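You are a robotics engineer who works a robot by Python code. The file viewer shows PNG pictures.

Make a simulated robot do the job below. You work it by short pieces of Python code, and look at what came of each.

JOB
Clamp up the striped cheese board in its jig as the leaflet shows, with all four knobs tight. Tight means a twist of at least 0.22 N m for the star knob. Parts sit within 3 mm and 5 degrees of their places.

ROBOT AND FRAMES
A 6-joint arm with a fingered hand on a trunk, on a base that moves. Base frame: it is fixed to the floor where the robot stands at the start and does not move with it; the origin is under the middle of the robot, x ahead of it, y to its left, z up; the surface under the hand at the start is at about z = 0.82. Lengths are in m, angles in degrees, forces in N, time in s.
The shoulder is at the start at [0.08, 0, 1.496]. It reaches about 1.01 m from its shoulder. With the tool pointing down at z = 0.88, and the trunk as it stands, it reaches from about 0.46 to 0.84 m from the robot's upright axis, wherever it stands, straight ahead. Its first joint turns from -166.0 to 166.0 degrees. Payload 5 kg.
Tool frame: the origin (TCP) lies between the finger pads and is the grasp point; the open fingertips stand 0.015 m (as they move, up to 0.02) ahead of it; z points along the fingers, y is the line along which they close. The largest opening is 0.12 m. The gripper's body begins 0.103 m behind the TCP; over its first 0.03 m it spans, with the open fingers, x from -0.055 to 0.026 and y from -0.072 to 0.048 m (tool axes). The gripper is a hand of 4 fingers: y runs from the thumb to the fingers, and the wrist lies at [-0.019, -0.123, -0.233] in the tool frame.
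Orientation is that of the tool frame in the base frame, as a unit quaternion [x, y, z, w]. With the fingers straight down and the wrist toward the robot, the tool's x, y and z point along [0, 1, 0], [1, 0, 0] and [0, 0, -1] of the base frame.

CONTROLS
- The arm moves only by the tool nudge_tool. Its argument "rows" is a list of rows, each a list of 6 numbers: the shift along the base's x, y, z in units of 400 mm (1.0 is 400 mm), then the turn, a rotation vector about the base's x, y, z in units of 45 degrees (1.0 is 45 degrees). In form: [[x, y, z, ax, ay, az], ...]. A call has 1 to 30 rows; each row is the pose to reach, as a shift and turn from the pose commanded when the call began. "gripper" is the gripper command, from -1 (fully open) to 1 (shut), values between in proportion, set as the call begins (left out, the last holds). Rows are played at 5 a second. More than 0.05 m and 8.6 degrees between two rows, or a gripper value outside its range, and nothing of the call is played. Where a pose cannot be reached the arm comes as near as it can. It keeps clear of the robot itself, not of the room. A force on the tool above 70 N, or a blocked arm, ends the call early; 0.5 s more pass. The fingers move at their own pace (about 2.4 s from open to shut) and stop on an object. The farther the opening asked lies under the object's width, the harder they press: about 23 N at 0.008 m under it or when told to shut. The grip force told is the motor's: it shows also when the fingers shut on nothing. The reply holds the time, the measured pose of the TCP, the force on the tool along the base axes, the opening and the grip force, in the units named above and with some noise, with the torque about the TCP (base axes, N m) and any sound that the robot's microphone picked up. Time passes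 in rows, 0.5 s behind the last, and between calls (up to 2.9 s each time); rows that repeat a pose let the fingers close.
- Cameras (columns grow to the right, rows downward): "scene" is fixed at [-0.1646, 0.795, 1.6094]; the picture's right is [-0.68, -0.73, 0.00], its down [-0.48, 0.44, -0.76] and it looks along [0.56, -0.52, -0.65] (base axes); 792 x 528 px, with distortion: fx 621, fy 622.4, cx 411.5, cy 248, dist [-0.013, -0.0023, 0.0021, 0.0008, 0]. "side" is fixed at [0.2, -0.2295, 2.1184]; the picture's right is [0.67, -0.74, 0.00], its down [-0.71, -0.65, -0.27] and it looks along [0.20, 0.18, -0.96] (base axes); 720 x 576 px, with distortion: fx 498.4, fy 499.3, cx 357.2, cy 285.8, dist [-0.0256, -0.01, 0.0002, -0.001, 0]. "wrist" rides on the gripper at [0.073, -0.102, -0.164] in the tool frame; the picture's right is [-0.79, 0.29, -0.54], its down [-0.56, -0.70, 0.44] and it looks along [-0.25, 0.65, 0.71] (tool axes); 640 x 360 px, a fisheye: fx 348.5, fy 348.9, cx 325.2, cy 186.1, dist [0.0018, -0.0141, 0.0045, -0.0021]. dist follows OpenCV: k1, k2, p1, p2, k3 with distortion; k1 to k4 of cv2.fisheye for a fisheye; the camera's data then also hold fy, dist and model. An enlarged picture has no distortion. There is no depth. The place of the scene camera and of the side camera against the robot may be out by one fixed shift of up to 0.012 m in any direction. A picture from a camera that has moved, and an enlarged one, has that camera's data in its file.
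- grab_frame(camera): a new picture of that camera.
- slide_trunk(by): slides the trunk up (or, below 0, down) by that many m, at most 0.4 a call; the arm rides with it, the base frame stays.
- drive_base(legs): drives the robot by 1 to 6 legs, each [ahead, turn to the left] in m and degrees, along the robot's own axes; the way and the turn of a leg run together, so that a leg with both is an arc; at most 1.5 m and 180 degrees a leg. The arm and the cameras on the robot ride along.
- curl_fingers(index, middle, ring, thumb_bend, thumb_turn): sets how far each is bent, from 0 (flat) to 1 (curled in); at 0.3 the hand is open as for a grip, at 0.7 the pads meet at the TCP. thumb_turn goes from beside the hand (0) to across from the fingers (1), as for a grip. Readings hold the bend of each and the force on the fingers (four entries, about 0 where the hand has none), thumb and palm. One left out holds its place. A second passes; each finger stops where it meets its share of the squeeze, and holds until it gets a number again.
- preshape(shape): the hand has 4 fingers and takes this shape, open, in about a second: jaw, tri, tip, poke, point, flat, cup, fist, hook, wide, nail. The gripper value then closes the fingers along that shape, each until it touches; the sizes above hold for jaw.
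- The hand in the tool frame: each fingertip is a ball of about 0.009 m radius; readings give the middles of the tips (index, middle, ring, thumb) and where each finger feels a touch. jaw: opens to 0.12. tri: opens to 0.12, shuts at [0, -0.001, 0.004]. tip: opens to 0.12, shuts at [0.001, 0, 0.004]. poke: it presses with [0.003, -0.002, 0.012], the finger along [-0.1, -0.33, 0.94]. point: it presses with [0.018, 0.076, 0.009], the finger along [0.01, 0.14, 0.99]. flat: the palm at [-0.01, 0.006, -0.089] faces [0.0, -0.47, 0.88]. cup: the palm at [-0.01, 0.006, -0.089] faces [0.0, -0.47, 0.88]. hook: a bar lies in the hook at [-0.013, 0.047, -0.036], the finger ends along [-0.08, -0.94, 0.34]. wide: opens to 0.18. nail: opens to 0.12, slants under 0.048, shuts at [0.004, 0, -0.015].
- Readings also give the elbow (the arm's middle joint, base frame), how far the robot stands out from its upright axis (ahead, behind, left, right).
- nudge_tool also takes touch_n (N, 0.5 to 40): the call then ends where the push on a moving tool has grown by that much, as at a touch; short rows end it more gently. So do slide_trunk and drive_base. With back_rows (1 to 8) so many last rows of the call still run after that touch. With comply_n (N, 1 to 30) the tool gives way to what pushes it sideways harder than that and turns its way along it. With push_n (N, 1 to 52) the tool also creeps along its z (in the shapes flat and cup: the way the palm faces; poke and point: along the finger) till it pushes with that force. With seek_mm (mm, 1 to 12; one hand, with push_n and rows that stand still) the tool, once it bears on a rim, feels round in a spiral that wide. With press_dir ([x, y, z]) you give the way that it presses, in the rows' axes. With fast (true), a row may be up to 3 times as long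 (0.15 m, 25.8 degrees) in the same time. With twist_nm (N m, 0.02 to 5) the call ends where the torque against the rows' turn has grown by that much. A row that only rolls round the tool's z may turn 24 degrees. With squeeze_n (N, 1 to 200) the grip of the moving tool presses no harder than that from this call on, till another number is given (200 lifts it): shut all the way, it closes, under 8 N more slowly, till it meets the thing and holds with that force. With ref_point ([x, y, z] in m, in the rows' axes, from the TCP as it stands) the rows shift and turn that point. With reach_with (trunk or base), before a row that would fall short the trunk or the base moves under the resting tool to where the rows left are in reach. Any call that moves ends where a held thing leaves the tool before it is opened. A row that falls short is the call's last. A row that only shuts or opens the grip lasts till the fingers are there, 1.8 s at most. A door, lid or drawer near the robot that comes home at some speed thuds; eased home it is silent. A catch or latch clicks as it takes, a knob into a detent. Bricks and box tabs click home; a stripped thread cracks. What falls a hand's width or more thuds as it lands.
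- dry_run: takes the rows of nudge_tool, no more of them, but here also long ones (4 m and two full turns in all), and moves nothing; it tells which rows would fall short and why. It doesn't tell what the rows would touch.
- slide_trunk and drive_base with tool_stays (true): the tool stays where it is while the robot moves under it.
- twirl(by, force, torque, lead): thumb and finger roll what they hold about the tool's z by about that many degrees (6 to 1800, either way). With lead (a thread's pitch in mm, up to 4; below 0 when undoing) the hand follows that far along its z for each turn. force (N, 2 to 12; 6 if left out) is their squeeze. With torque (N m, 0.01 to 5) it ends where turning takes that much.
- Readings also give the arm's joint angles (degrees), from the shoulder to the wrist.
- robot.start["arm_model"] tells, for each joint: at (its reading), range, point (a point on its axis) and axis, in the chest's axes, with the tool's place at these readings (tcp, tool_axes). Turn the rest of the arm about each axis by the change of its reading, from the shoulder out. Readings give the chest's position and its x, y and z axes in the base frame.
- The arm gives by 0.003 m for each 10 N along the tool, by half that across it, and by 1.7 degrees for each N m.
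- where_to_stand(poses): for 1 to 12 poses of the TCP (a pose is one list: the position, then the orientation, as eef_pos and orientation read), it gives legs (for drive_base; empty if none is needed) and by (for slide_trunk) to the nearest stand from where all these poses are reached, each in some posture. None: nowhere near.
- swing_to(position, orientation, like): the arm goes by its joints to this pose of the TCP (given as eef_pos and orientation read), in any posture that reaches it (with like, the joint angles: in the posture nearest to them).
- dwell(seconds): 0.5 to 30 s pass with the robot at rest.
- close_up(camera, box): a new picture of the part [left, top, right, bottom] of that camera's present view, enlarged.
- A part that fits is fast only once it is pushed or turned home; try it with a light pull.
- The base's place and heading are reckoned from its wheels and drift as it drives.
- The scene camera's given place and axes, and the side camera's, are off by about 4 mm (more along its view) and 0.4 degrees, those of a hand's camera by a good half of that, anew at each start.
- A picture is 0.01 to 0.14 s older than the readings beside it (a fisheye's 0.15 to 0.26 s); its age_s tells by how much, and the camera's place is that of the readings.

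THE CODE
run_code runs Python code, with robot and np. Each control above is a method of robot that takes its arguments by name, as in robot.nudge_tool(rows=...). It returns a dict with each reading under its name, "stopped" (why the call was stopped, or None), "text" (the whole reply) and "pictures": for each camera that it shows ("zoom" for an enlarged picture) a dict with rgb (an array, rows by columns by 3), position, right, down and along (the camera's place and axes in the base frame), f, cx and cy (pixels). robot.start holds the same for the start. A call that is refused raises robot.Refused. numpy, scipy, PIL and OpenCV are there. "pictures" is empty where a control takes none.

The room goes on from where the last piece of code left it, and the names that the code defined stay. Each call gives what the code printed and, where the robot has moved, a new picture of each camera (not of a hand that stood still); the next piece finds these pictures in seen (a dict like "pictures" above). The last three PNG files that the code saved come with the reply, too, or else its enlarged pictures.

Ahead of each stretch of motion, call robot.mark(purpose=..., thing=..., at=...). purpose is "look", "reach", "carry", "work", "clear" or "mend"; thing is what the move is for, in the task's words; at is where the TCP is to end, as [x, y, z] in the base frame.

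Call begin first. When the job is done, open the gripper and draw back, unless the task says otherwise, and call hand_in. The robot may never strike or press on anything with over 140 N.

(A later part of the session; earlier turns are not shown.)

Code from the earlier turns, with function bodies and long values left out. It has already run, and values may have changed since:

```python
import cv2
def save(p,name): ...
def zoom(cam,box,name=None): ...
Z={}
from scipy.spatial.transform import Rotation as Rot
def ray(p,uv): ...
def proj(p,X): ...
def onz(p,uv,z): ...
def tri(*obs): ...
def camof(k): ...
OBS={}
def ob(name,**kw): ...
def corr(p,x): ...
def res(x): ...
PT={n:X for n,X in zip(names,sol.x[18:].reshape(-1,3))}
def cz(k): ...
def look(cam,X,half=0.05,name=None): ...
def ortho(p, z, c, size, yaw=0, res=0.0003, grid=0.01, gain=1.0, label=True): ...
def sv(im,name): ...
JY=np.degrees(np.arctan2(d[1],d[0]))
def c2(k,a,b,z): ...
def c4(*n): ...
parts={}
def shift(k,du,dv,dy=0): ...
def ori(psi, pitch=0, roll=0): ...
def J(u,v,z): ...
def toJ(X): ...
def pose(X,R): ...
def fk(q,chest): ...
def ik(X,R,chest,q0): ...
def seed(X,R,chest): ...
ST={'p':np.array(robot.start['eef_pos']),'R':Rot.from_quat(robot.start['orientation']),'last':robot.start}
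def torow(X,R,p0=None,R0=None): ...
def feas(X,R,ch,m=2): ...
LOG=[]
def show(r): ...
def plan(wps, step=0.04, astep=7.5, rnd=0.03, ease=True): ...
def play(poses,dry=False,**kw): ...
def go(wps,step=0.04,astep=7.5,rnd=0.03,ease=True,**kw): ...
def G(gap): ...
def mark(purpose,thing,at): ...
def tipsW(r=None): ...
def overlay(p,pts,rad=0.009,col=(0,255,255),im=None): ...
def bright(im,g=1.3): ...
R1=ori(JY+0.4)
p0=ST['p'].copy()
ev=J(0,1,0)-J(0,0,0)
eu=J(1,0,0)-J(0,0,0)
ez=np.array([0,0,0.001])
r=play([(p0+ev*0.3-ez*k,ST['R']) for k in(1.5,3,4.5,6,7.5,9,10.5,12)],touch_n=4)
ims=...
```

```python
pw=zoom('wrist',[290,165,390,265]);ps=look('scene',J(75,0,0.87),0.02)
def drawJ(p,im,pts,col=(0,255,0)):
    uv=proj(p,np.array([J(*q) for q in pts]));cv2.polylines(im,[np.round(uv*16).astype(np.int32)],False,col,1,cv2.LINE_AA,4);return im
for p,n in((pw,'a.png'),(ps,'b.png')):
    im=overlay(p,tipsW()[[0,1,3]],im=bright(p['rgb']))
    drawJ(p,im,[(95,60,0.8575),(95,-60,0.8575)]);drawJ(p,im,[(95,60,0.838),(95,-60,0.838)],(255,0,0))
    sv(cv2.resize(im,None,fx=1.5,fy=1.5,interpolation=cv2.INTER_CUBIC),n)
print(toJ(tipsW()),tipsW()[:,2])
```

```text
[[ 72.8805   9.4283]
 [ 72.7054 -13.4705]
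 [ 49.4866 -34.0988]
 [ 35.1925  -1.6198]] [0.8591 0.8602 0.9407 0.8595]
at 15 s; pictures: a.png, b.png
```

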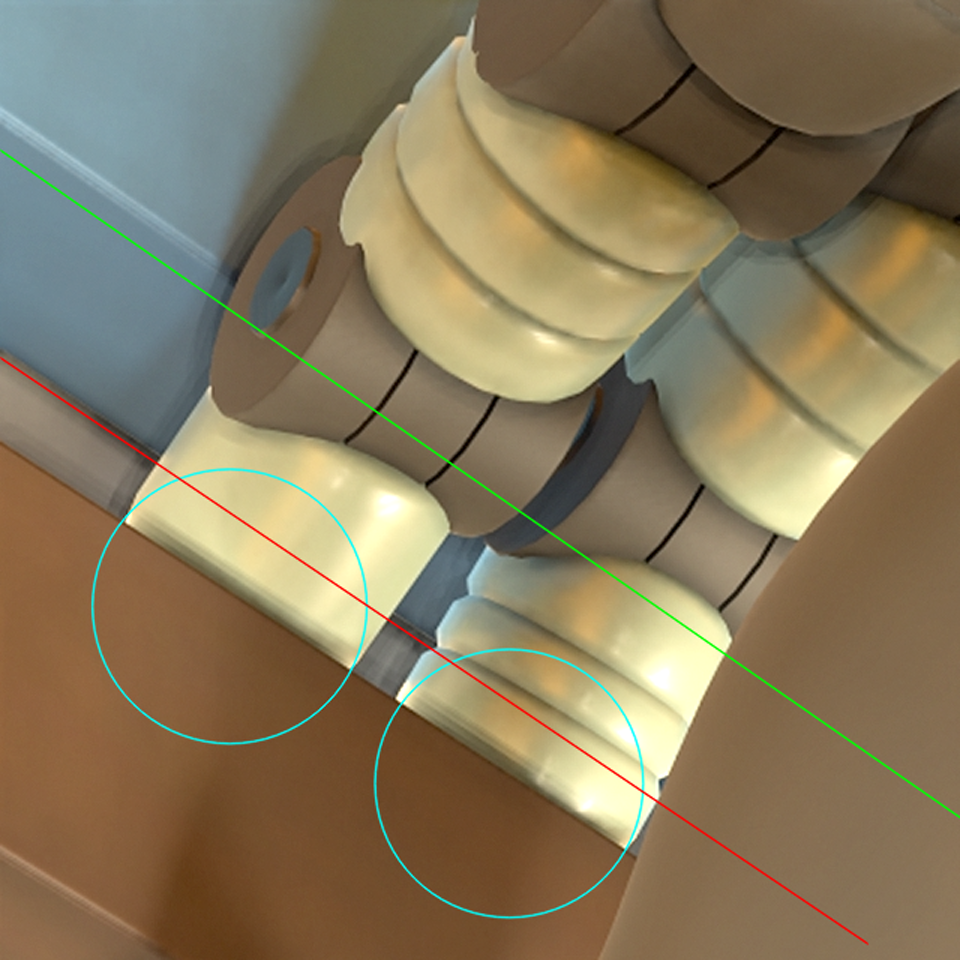

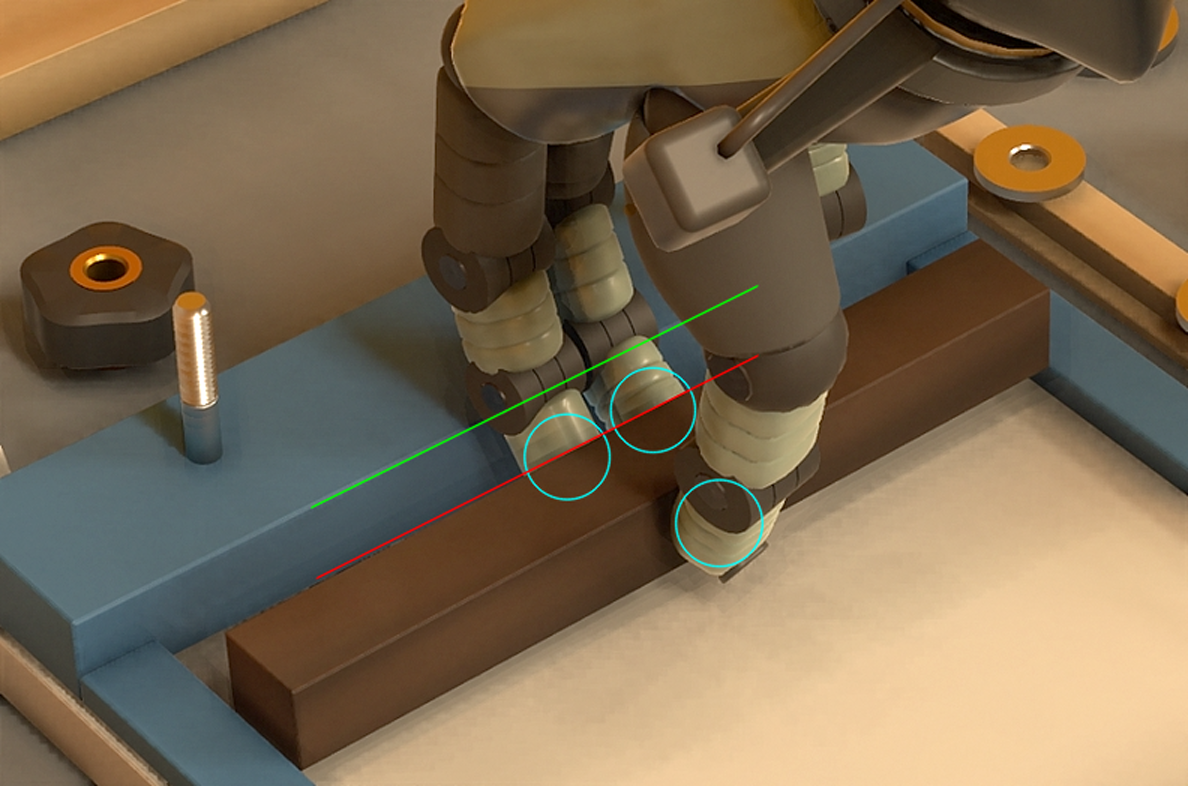

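```python
X,e=tri((pw,(283/1.5,281/1.5)),(ps,(489/1.5,394/1.5)));print(toJ(X),X[2],e)
Rm=Rot.from_quat(ST['last']['orientation']);print(Rm.inv().apply(X-ST['last']['eef_pos']))
for k in('green','knob','studFL','farL_back','farL_front','red_a','pur_a'):
    uv=[o[1] for o in OBS[k] if o[0]=='w_B'][0];print(k,(onz(Z['w_B'],uv,PT[k][2])-PT[k])*1000)
for l in LOG[-4:]: print(l['finger forces'],l['bend'],l['contact_force'],l['wrist_torque'])
```

```text
[86.253 19.449] 0.872976687556154 [0.0003, 0.0003]
[ 0.0209  0.0319 -0.0093]
green [-3.4804  0.8176  0.    ]
knob [-3.6762  2.4748  0.    ]
studFL [-3.2433  1.1425  0.    ]
farL_back [-2.8768  0.8347  0.    ]
farL_front [-3.9117  1.9878  0.    ]
red_a [-2.9665  1.033   0.    ]
pur_a [-2.8592  1.1389  0.    ]
[1.3, 1.8, 0.1, 0.0, 3.1, 0.0] [0.63, 0.63, 0.95, 0.63, 1.0] [0.2, -0.1, 0.2] [0.02, -0.02, -0.01]
[5.6, 5.3, 0.0, 0.1, 11.0, 0.0] [0.63, 0.63, 1.0, 0.64, 1.0] [0.6, 0.9, -0.9] [0.02, -0.01, 0.02]
[5.5, 7.2, 0.1, 0.1, 11.6, 0.0] [0.63, 0.63, 1.0, 0.64, 1.0] [1.0, -0.3, 1.2] [-0.02, -0.05, 0.03]
[5.1, 7.9, 0.0, 0.0, 11.2, 0.0] [0.63, 0.63, 1.0, 0.65, 1.0] [1.3, -0.4, 0.5] [-0.02, -0.07, -0.02]
at 15 s; pictures: none, as the robot has not moved
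```

```python
ims=[ortho(look(cam,J(52,0,0.866),0.13),0.8585,J(52,0,0),(0.12,0.26),JY,res=0.00025,gain=1.3) for cam in('side','scene')]
sv(np.vstack(ims),'c.png')
r=robot.grab_frame(camera='wrist');print(r['pictures']['wrist']['position'],r['pictures']['wrist']['age_s'],pw['position'])
sv(np.hstack([bright(zoom('wrist',b)['rgb'],1.8) for b in([385,290,455,360],[130,120,210,200])]),'b.png')
```

```text
[0.4118 0.2784 1.027 ] 0.178 [0.4118 0.2784 1.027 ]
at 15 s; pictures: c.png, b.png
```

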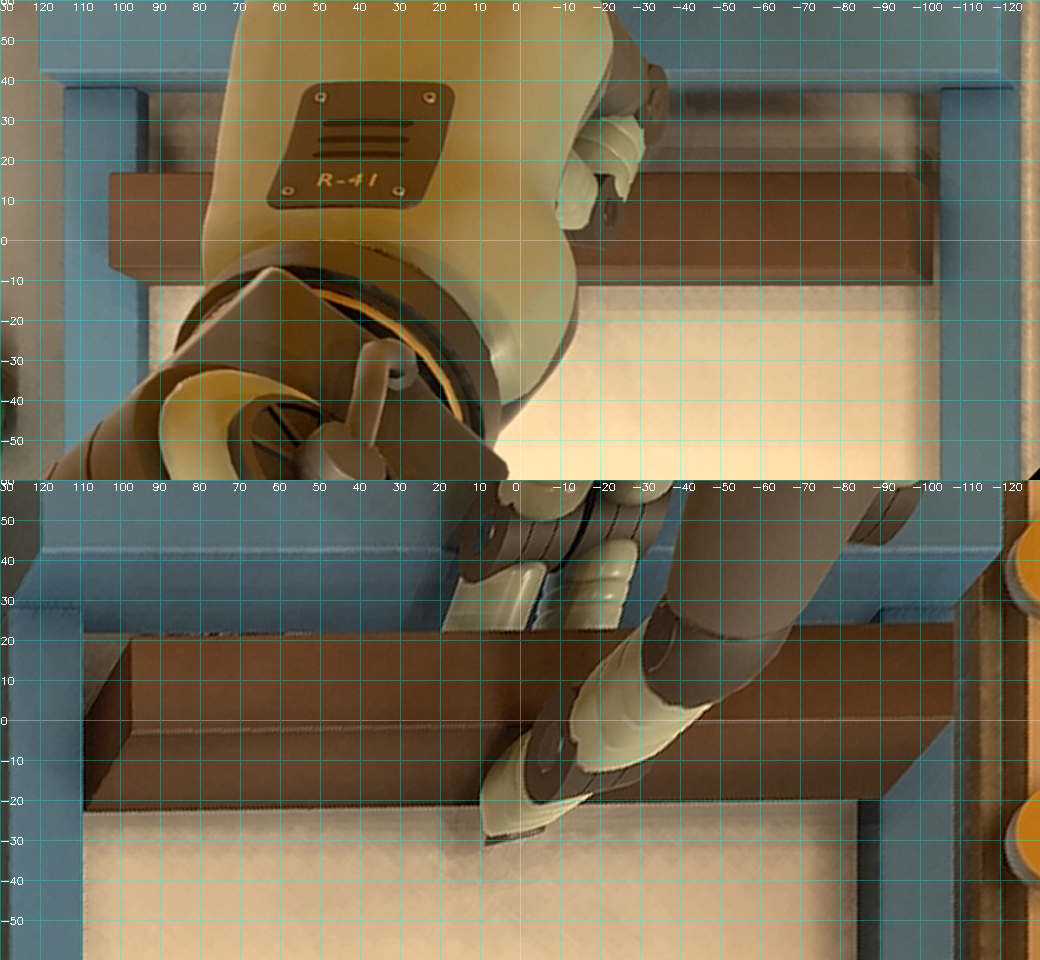

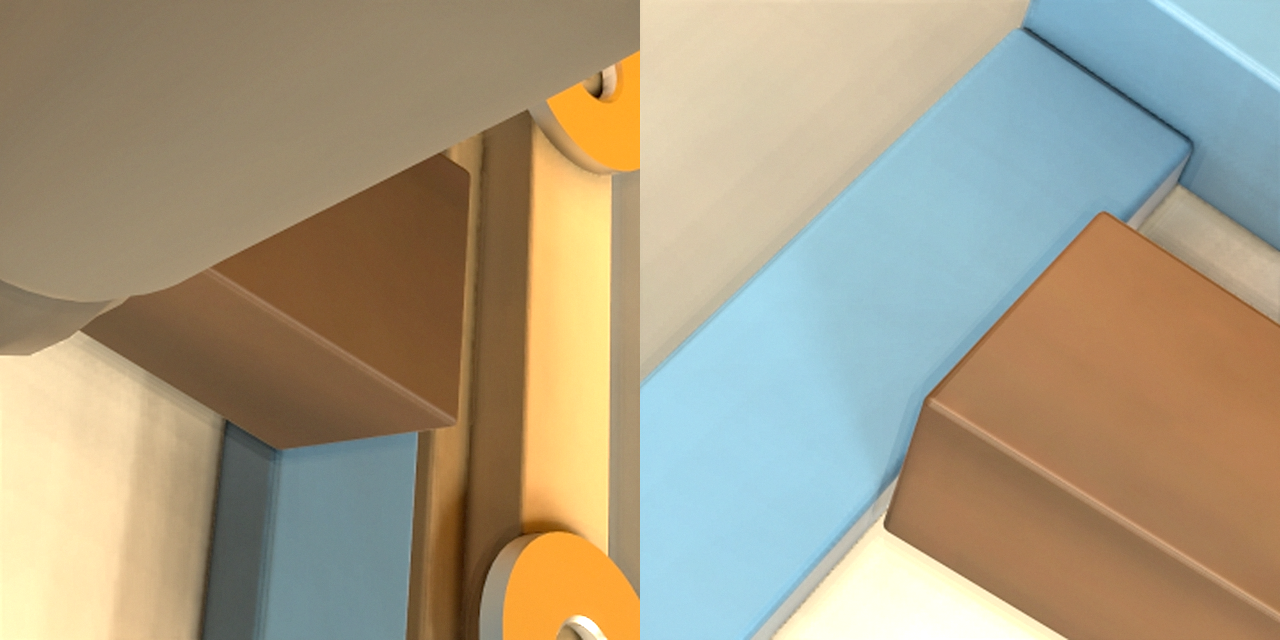

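```python
p0=ST['p'].copy()
r=play([(p0-eu*a-ez*k,ST['R']) for a,k in((4,-0.5),(8,0),(8,2),(8,4),(8,6),(8,8),(8,10),(8,12))],touch_n=4)
print(r['fingertips'],toJ(r['eef_pos']))
ims=[ortho(look(cam,J(52,0,0.866),0.13),0.8585,J(52,0,0),(0.12,0.26),JY,res=0.00025,gain=1.3) for cam in('side','scene')]
sv(np.vstack(ims),'c.png')
```

```text
t 16.7 stop: stopped in row 7: the force on the tool changed by as much as was asked; the commanded pose now lies on the row's line, as far along as the tool got pos [0.4989 0.198  0.8544] dcmd [0. 0. 0.] [-0.2  0.   0.1] F [-0.2, -1.0, 0.2] T [0.02, -0.01, -0.01] gap 0.0186 grip 11.2 ff [5.4, 5.8, 0.0, 0.1, 11.4, 0.1]
    {'touch': [[0.0115, 0.0129, 0.0051], [-0.0124, 0.0127, 0.0041], None, [0.0, -0.0112, 0.0036]], "joints allow a turn about the tool's z of": [90.0, -170.0], 'stopped in row 7': "the force on the tool changed by as much as was asked; the commanded pose now lies on the row's line, as far along as the tool got"}
[[0.0109, 0.0185, 0.0046], [-0.012, 0.0183, 0.0035], [-0.0327, -0.0046, -0.0771], [-0.0001, -0.0192, 0.004]] [46.1028 -0.783 ]
at 17 s; pictures: scene, wrist, side, c.png
```

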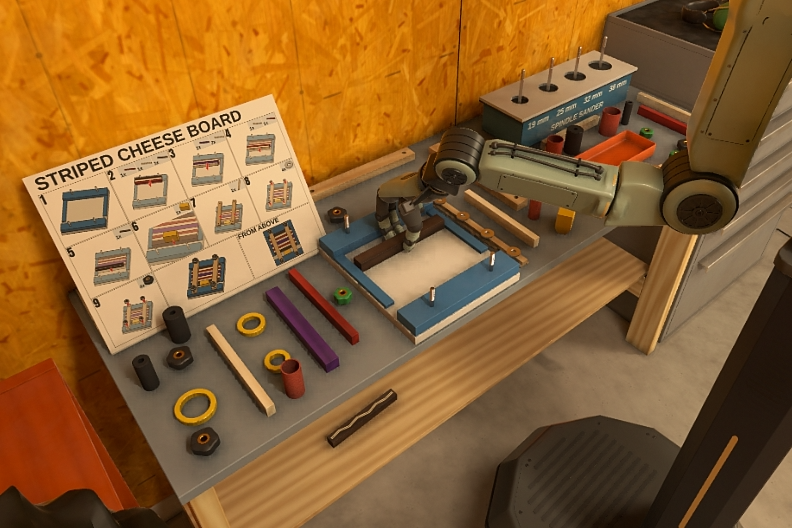

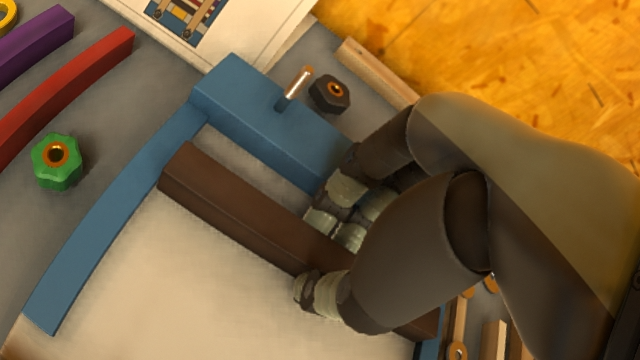

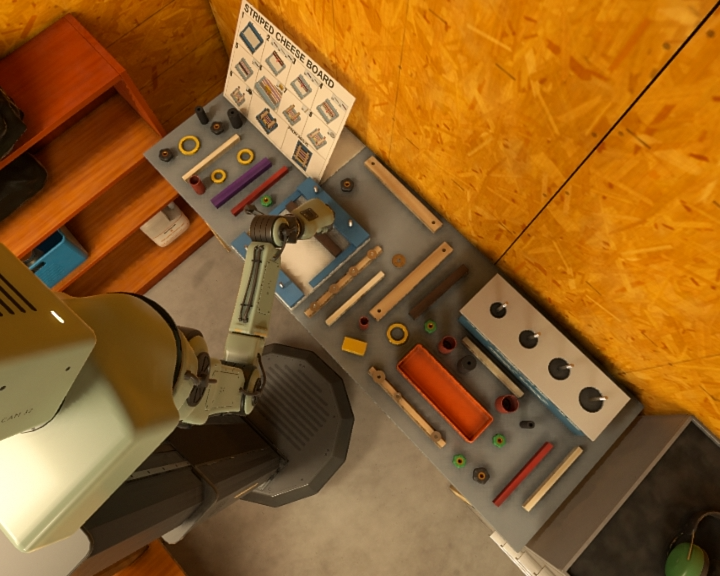

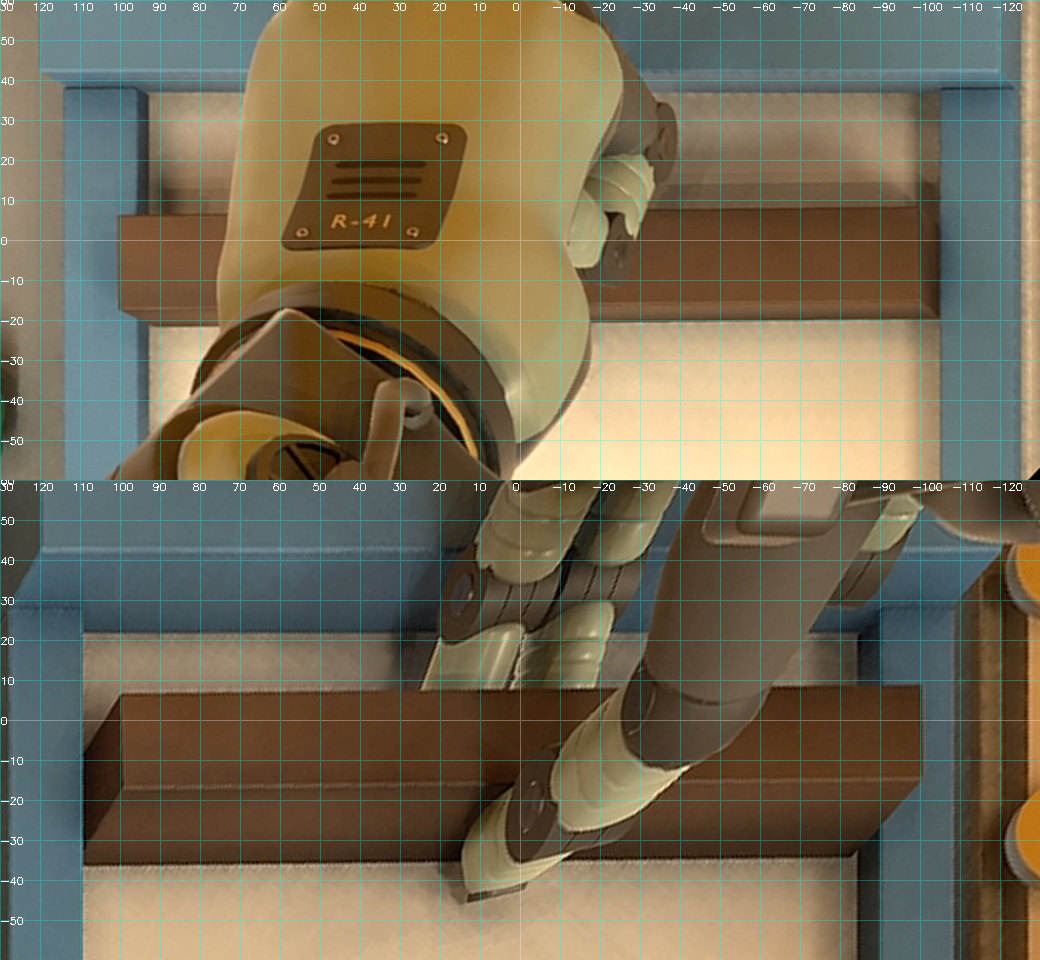

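```python
p0=ST['p'].copy();c,y=parts['mapM']
mark('clear','first dark strip',p0+[0,0,0.07])
up=plan([(p0+ez*30-eu*1,None),(p0+ez*80+eu*-5,None)],step=0.03)
r=play([(p0,ST['R'])]+up,gripper=G(0.029))
mark('reach','first light strip',[c[0],c[1],0.84])
show(robot.preshape(shape='tip'))
W=[([0.46,0.06,0.93],ori(55)),([c[0],c[1],0.90],ori(y+90)),([c[0],c[1],0.86],None)]
go(W,dry=True)
ims=[ortho(look(cam,J(52,0,0.866),0.13),0.858,J(52,0,0),(0.12,0.26),JY,res=0.00025,gain=1.3) for cam in('side','scene')]
sv(np.vstack(ims),'c.png');print(ST['last']['fingertips'])
```

```text
t 19.0 stop: None pos [0.4934 0.198  0.9342] dcmd [-0.5 -0.4 -0.2] [-0.2  0.   0.1] F [0.1, -0.8, -0.4] T [0.02, 0.0, 0.0] gap 0.0274 grip 0.1 ff [0.0, 0.1, 0.0, 0.0, 0.0, 0.1]
    {"joints allow a turn about the tool's z of": [60.0, -130.0]}
t 19.9 stop: None pos [0.4934 0.1979 0.934 ] dcmd [-0.5 -0.5 -0.4] [-0.2  0.   0.1] F [0.1, 0.6, -0.4] T [0.0, 0.0, 0.01] gap 0.1073 grip 0.0 ff [0.0, 0.1, 0.0, 0.0, 0.1, 0.0]
14 every row is in reach

[[0.0007, 0.0678, 0.0028], [-0.0127, -0.0047, -0.0508], [-0.0327, -0.0079, -0.0656], [-0.0001, -0.0692, 0.0024]]
at 20 s; pictures: scene, wrist, side, c.png
```

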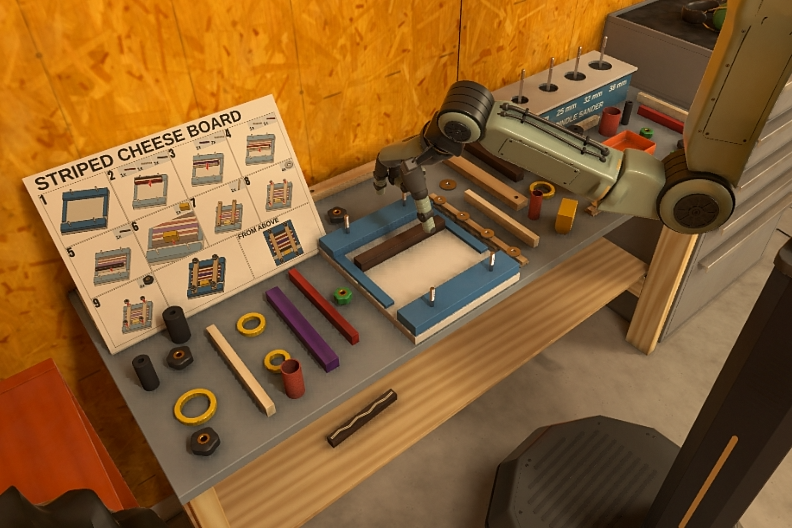

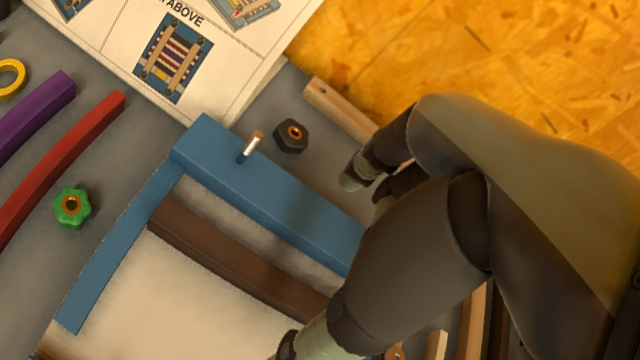

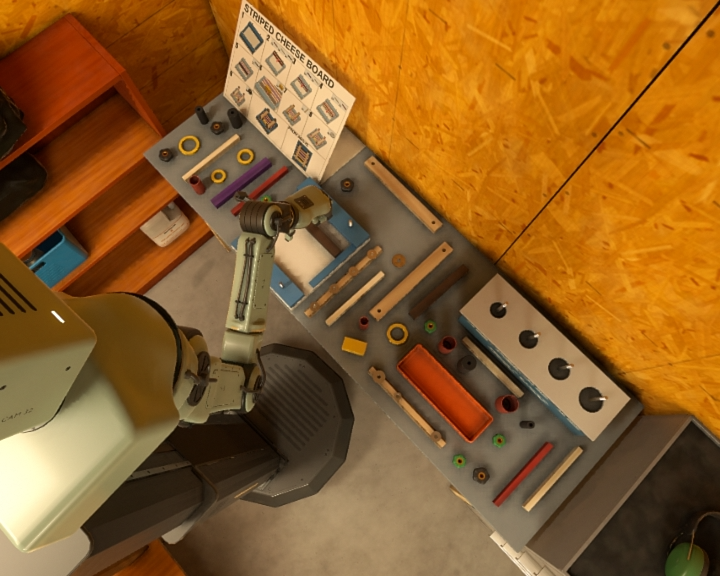

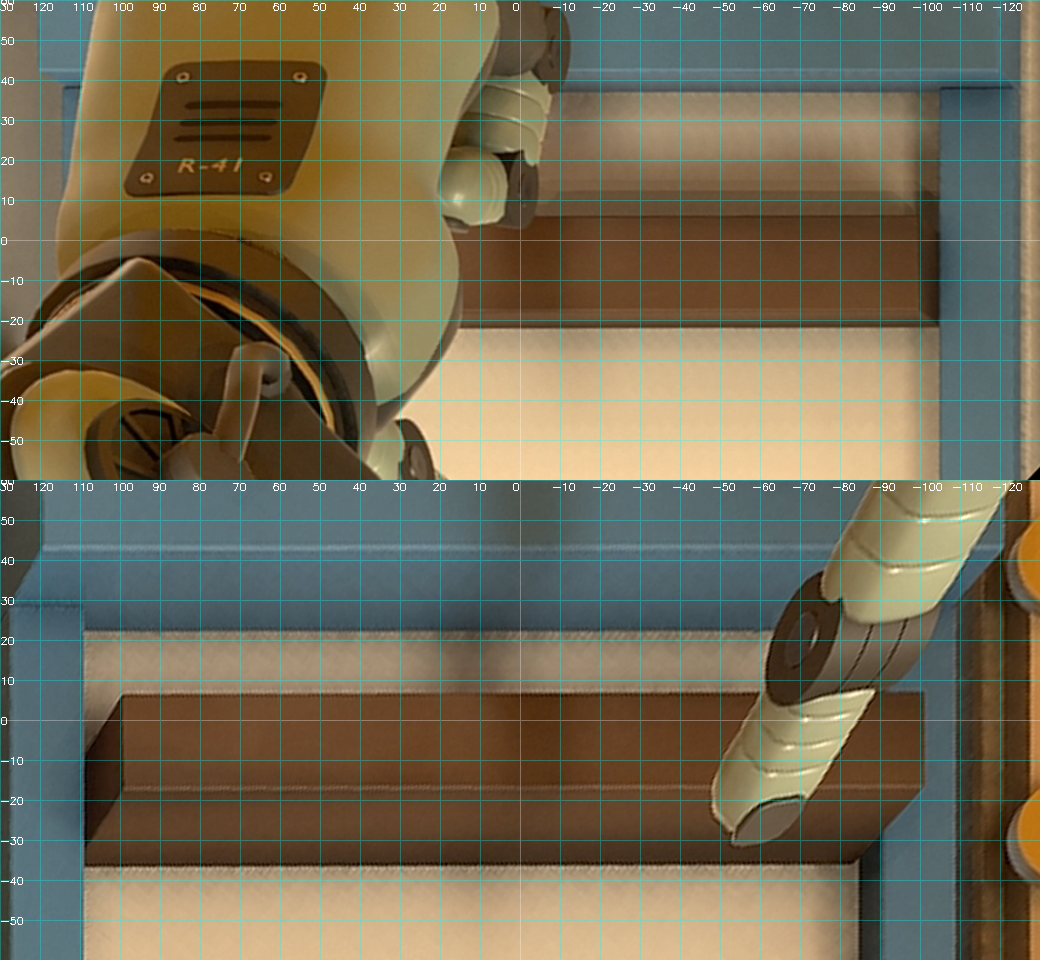

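```python
def gp(k,z=0.8395):
    c,y=parts[k];return np.array([c[0],c[1],z])
g=gp('mapM');y=parts['mapM'][1]
W=[([0.46,0.06,0.93],ori(55)),([g[0],g[1],0.90],ori(y+90)),(g,None)]
r=go(W,gripper=G(0.028))
print(r['fingertips'])
def handview(name='a.png'):
    a=look('scene',ST['p']+[0,0,0.015],0.05);b=zoom('wrist',[230,170,410,350])
    ia=overlay(a,tipsW()[[0,3]],im=bright(a['rgb']));ib=cv2.resize(overlay(b,tipsW()[[0,3]],im=bright(b['rgb'])),(524,524))
    sv(np.hstack([ia[:,100:700],ib]),name)
handview()
```

```text
t 25.7 stop: None pos [ 0.4371 -0.0124  0.8414] dcmd [0.8 0.3 1.9] [0.  0.1 0.1] F [0.5, -0.8, 0.1] T [0.01, -0.01, 0.01] gap 0.0246 grip 0.1 ff [0.2, 0.1, 0.0, 0.0, 0.0, 0.0]
    {"joints allow a turn about the tool's z of": [60.0, -30.0]}
[[0.0013, 0.0215, 0.005], [-0.0107, -0.0043, -0.0559], [-0.0327, -0.0076, -0.0646], [0.0003, -0.0236, 0.0048]]
at 26 s; pictures: scene, wrist, side, a.png
```

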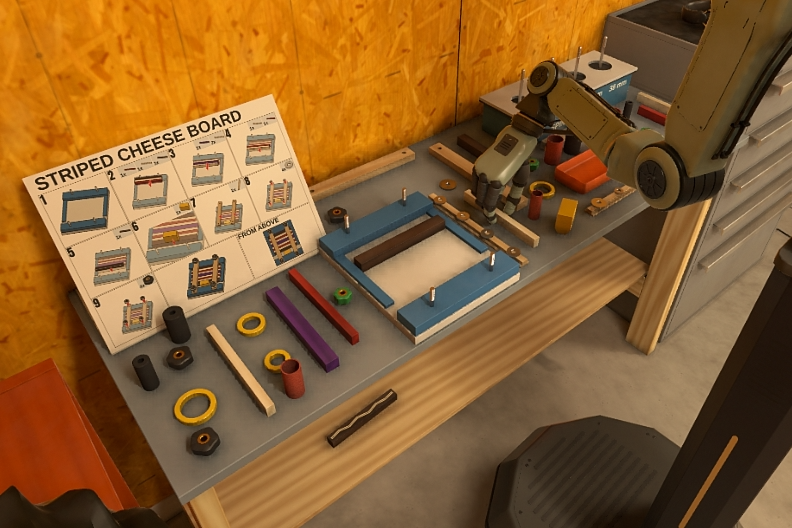

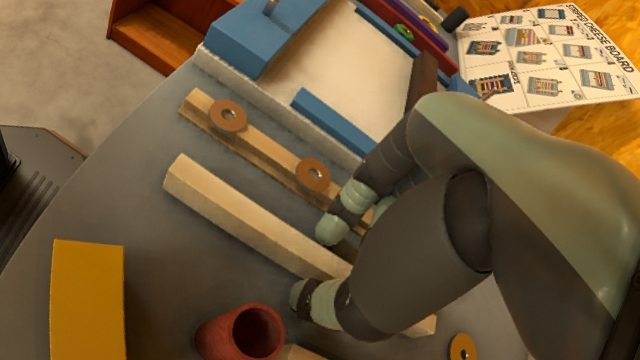

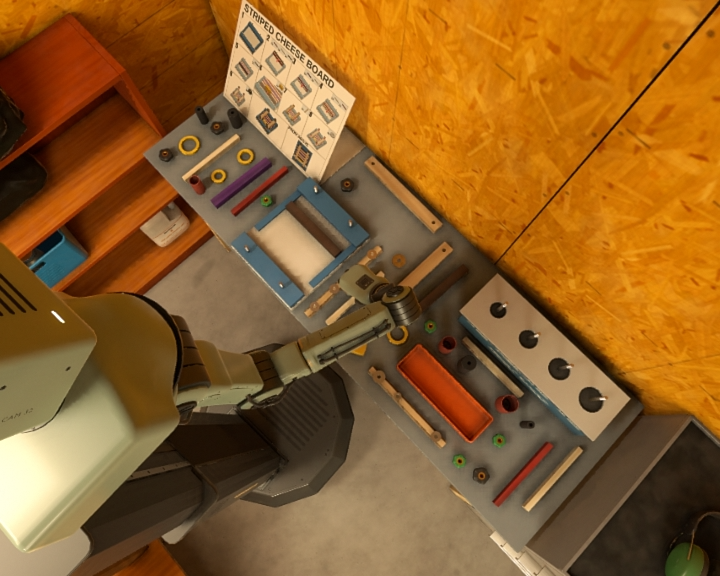

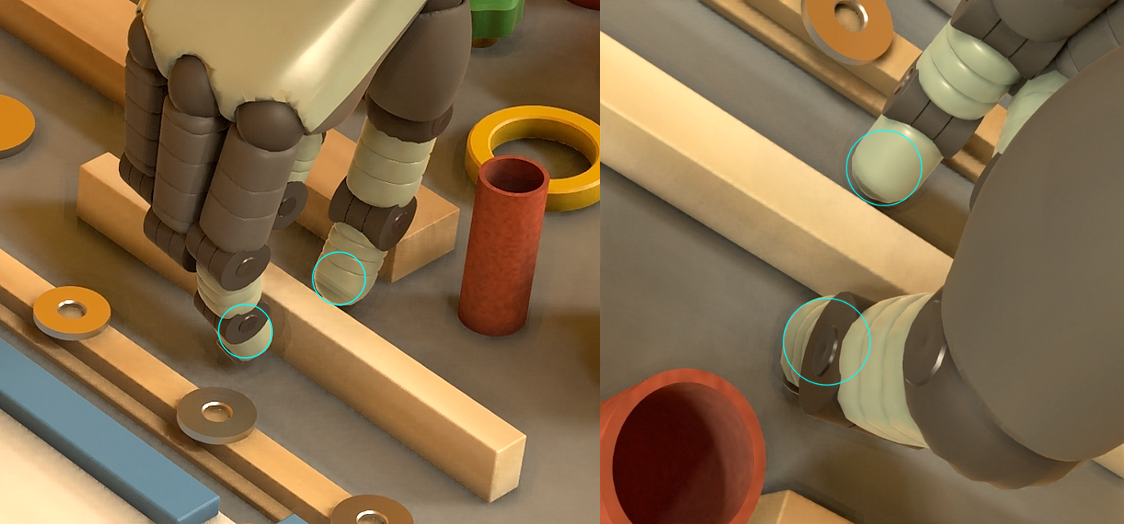

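```python
def grip(lo,hi,sq=12,n=2):
    r=play([(ST['p'].copy(),ST['R'])]*n,gripper=1,squeeze_n=sq)
    ok=lo<r['finger_gap']<hi
    if not ok: print('GRIP?',r['finger_gap'])
    return ok
def jigview(u,z,name='c.png',su=0.09):
    ims=[ortho(look(cam,J(u,0,z),0.13),z,J(u,0,0),(su,0.25),JY,res=0.00022,gain=1.15) for cam in('side','scene')]
    sv(np.vstack(ims),name)
if grip(0.006,0.017):
    mark('carry','first light strip',J(37,0,0.857))
    g=ST['p'].copy()
    r=go([(g+ez*68,None),([0.445,0.05,0.93],ori(55)),(J(-3,-0.5,0.93),ori(JY)),(J(-3,-0.5,0.870),None)])
    print(r['fingertips'])
    jigview(-3,0.871);handview()
```

```text
t 27.4 stop: None pos [ 0.4371 -0.0122  0.8413] dcmd [0.8 0.5 1.8] [-0.1  0.   0.1] F [1.4, -0.8, -0.1] T [0.0, 0.0, 0.01] gap 0.0087 grip 12.0 ff [10.9, 0.1, 0.1, 0.1, 10.8, 0.1]
    {'mean force': [-0.11, 0.0, 0.23], 'touch': [[0.0028, 0.0062, 0.0042], None, None, [0.0009, -0.0081, 0.0039]], "joints allow a turn about the tool's z of": [60.0, -30.0]}
t 31.3 stop: None pos [0.4504 0.1998 0.8692] dcmd [ 0.5 -2.  -0.8] [-0.  -0.2  0.2] F [-1.0, 0.3, 0.7] T [-0.01, -0.05, 0.02] gap 0.0075 grip 12.4 ff [11.3, 0.0, 0.0, 0.0, 11.3, 0.1]
    {'touch': [[0.0026, 0.0073, 0.0052], None, None, [0.0006, -0.0078, 0.0036]], "joints allow a turn about the tool's z of": [70.0, -150.0]}
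[[0.0029, 0.0135, 0.0056], [-0.0105, -0.0026, -0.0693], [-0.0328, -0.0045, -0.0779], [0.0011, -0.0152, 0.0039]]
at 31 s; pictures: scene, wrist, side, c.png, a.png
```

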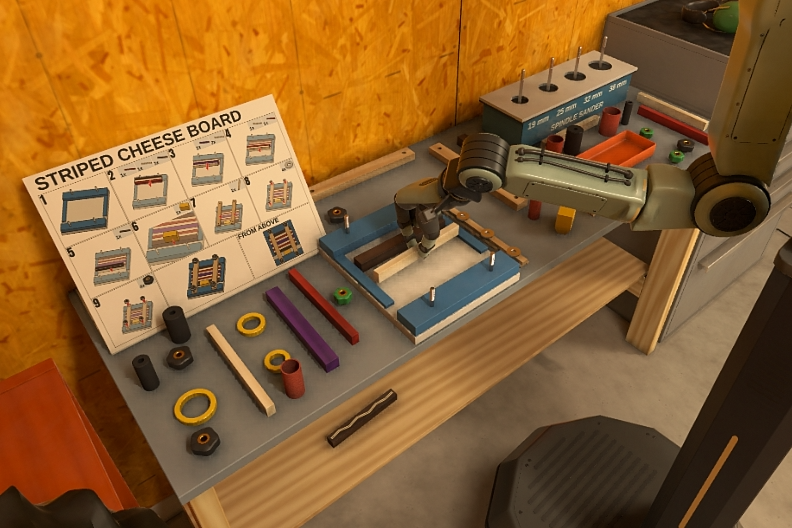

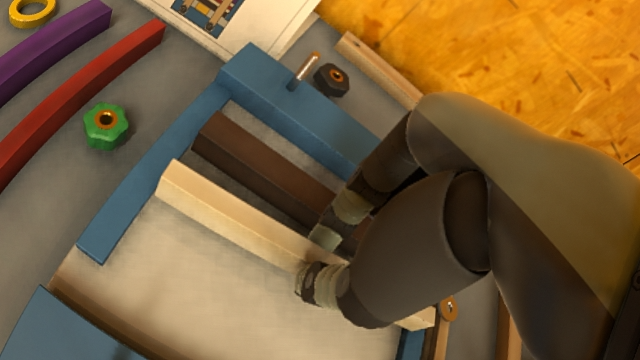

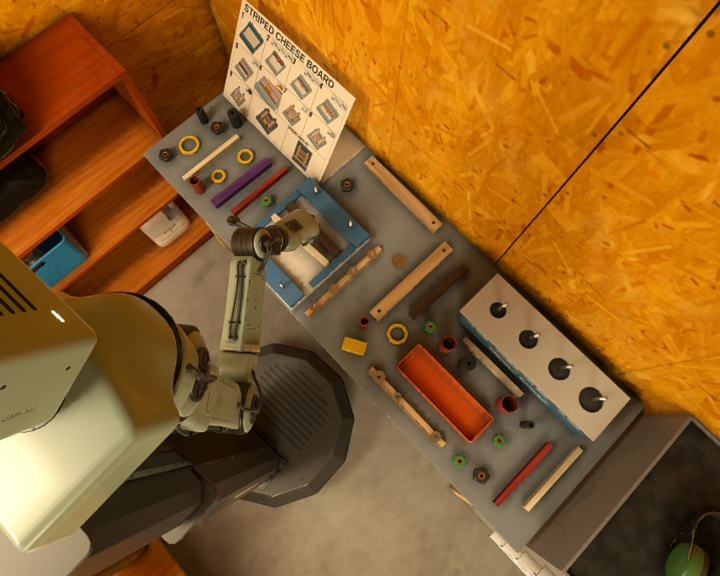

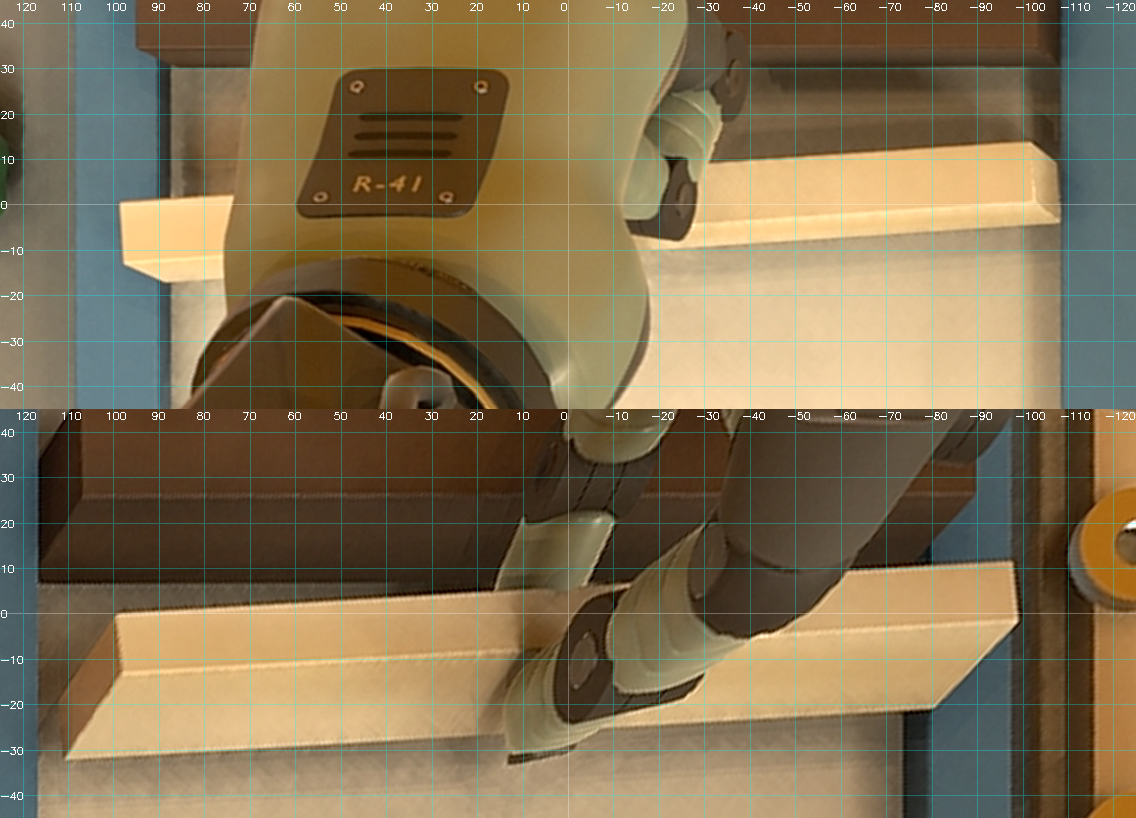

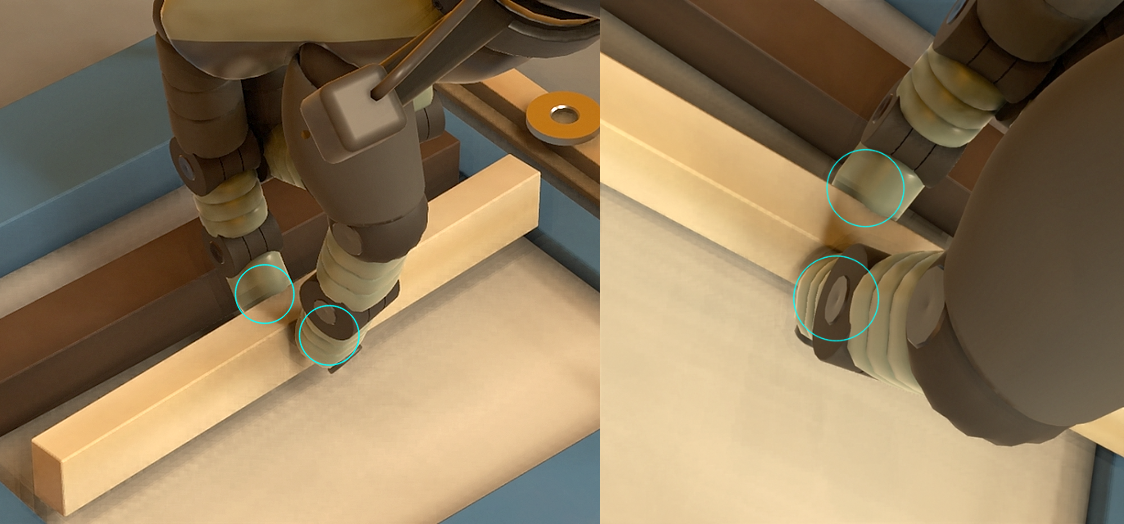

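```python
R1=ori(JY-3.7)
r=go([(ST['p']+ev*1.0+eu*1,R1)],astep=2,ease=False)
print(r['fingertips'],toJ(r['eef_pos']))
jigview(-3,0.869,su=0.06)
```

```text
t 32.0 stop: None pos [0.4507 0.2027 0.8709] dcmd [-0.3 -0.   0.9] [ 0.2 -0.3  0.1] F [-0.6, 0.4, 0.5] T [0.01, -0.02, 0.01] gap 0.0075 grip 11.9 ff [11.3, 0.1, 0.1, 0.1, 11.2, 0.1]
    {'touch': [[0.0036, 0.007, 0.0053], None, None, [0.0005, -0.0075, 0.0037]], "joints allow a turn about the tool's z of": [70.0, -150.0]}
[[0.0029, 0.0135, 0.0056], [-0.0105, -0.0026, -0.0693], [-0.0328, -0.0045, -0.0779], [0.0011, -0.0152, 0.0039]] [-2.3104  0.4381]
at 32 s; pictures: scene, wrist, side, c.png
```

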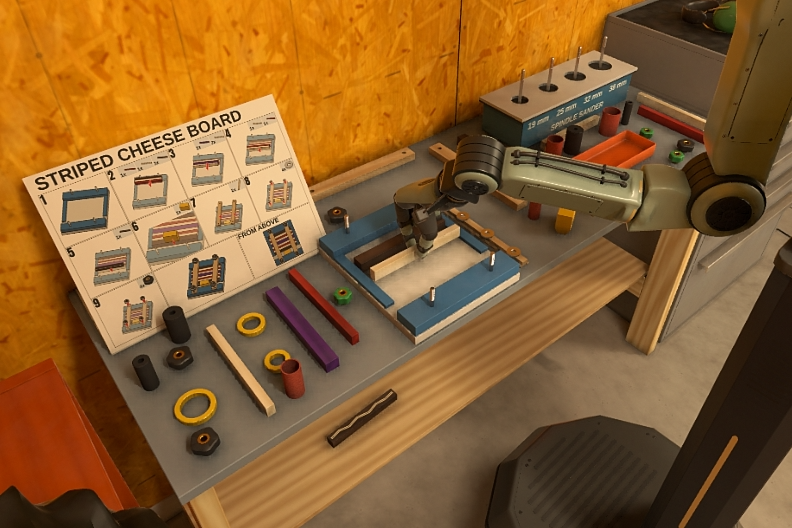

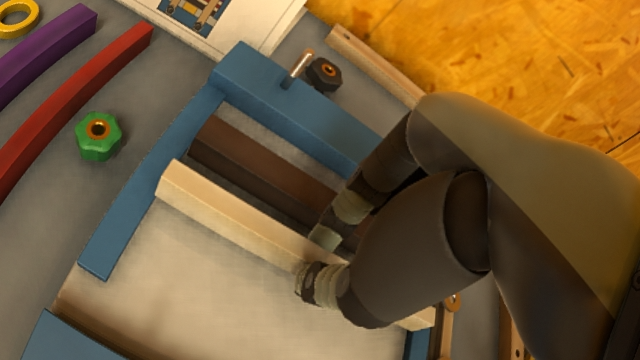

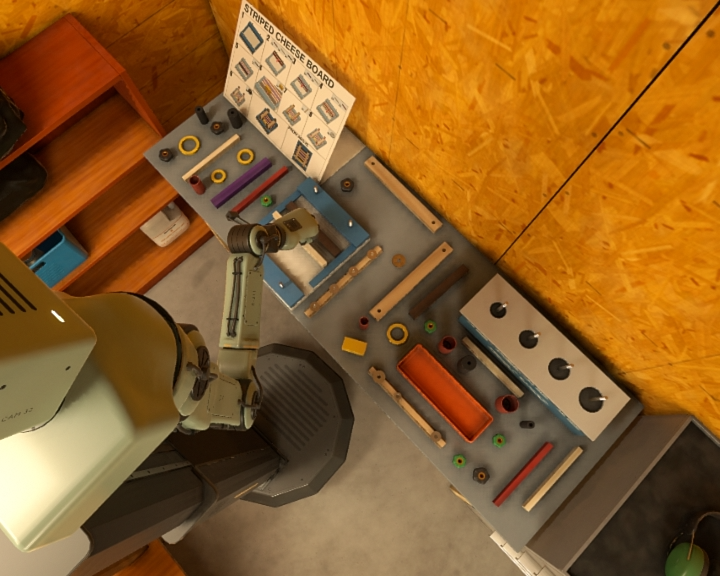

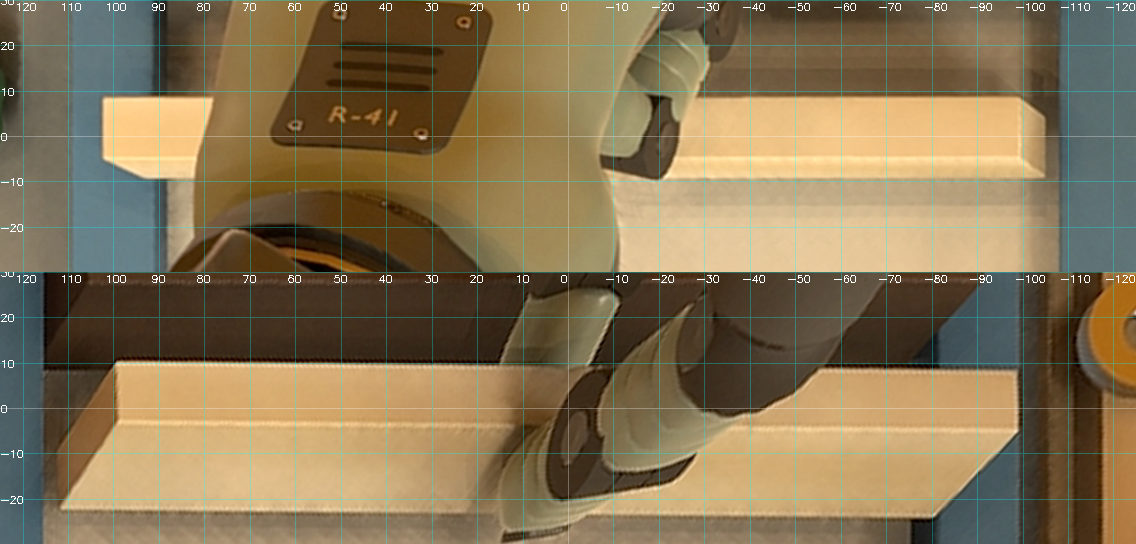

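```python
def tiltu(a): return Rot.from_rotvec(eu*1000*np.radians(a))
R1=tiltu(-0.85)*ST['R']
z=0.8595;v=-0.2
P=[(J(-2,v,0.866),R1),(J(-2,v,0.862),R1),(J(-1,v,z),R1)]+[(J(u,v,z),R1) for u in(3,8,13,18,23,28,32,35,37,38.5,40,41.5,43,44.5,46)]
r=play(P,touch_n=2.5)
print(r['fingertips'],toJ(r['eef_pos']))
jigview(60,0.858,su=0.11);handview()
```

```text
t 36.2 stop: stopped in row 18: the force on the tool changed by as much as was asked; the commanded pose now lies on the row's line, as far along as the tool got pos [0.4972 0.199  0.8612] dcmd [0. 0. 0.] [ 0.  -0.2  0.1] F [-0.7, 0.2, -0.3] T [0.0, -0.03, 0.01] gap 0.0073 grip 12.5 ff [12.7, 0.0, 0.1, 0.1, 11.9, 0.0]
    {'touch': [[0.0027, 0.0073, 0.0046], None, None, [0.0024, -0.0076, 0.0043]], "joints allow a turn about the tool's z of": [80.0, -170.0], 'stopped in row 18': "the force on the tool changed by as much as was asked; the commanded pose now lies on the row's line, as far along as the tool got"}
[[0.0035, 0.0121, 0.0046], [-0.0105, -0.0026, -0.0693], [-0.0328, -0.0045, -0.0779], [0.0016, -0.0154, 0.0049]] [44.3352  0.0922]
at 36 s; pictures: scene, wrist, side, c.png, a.png
```

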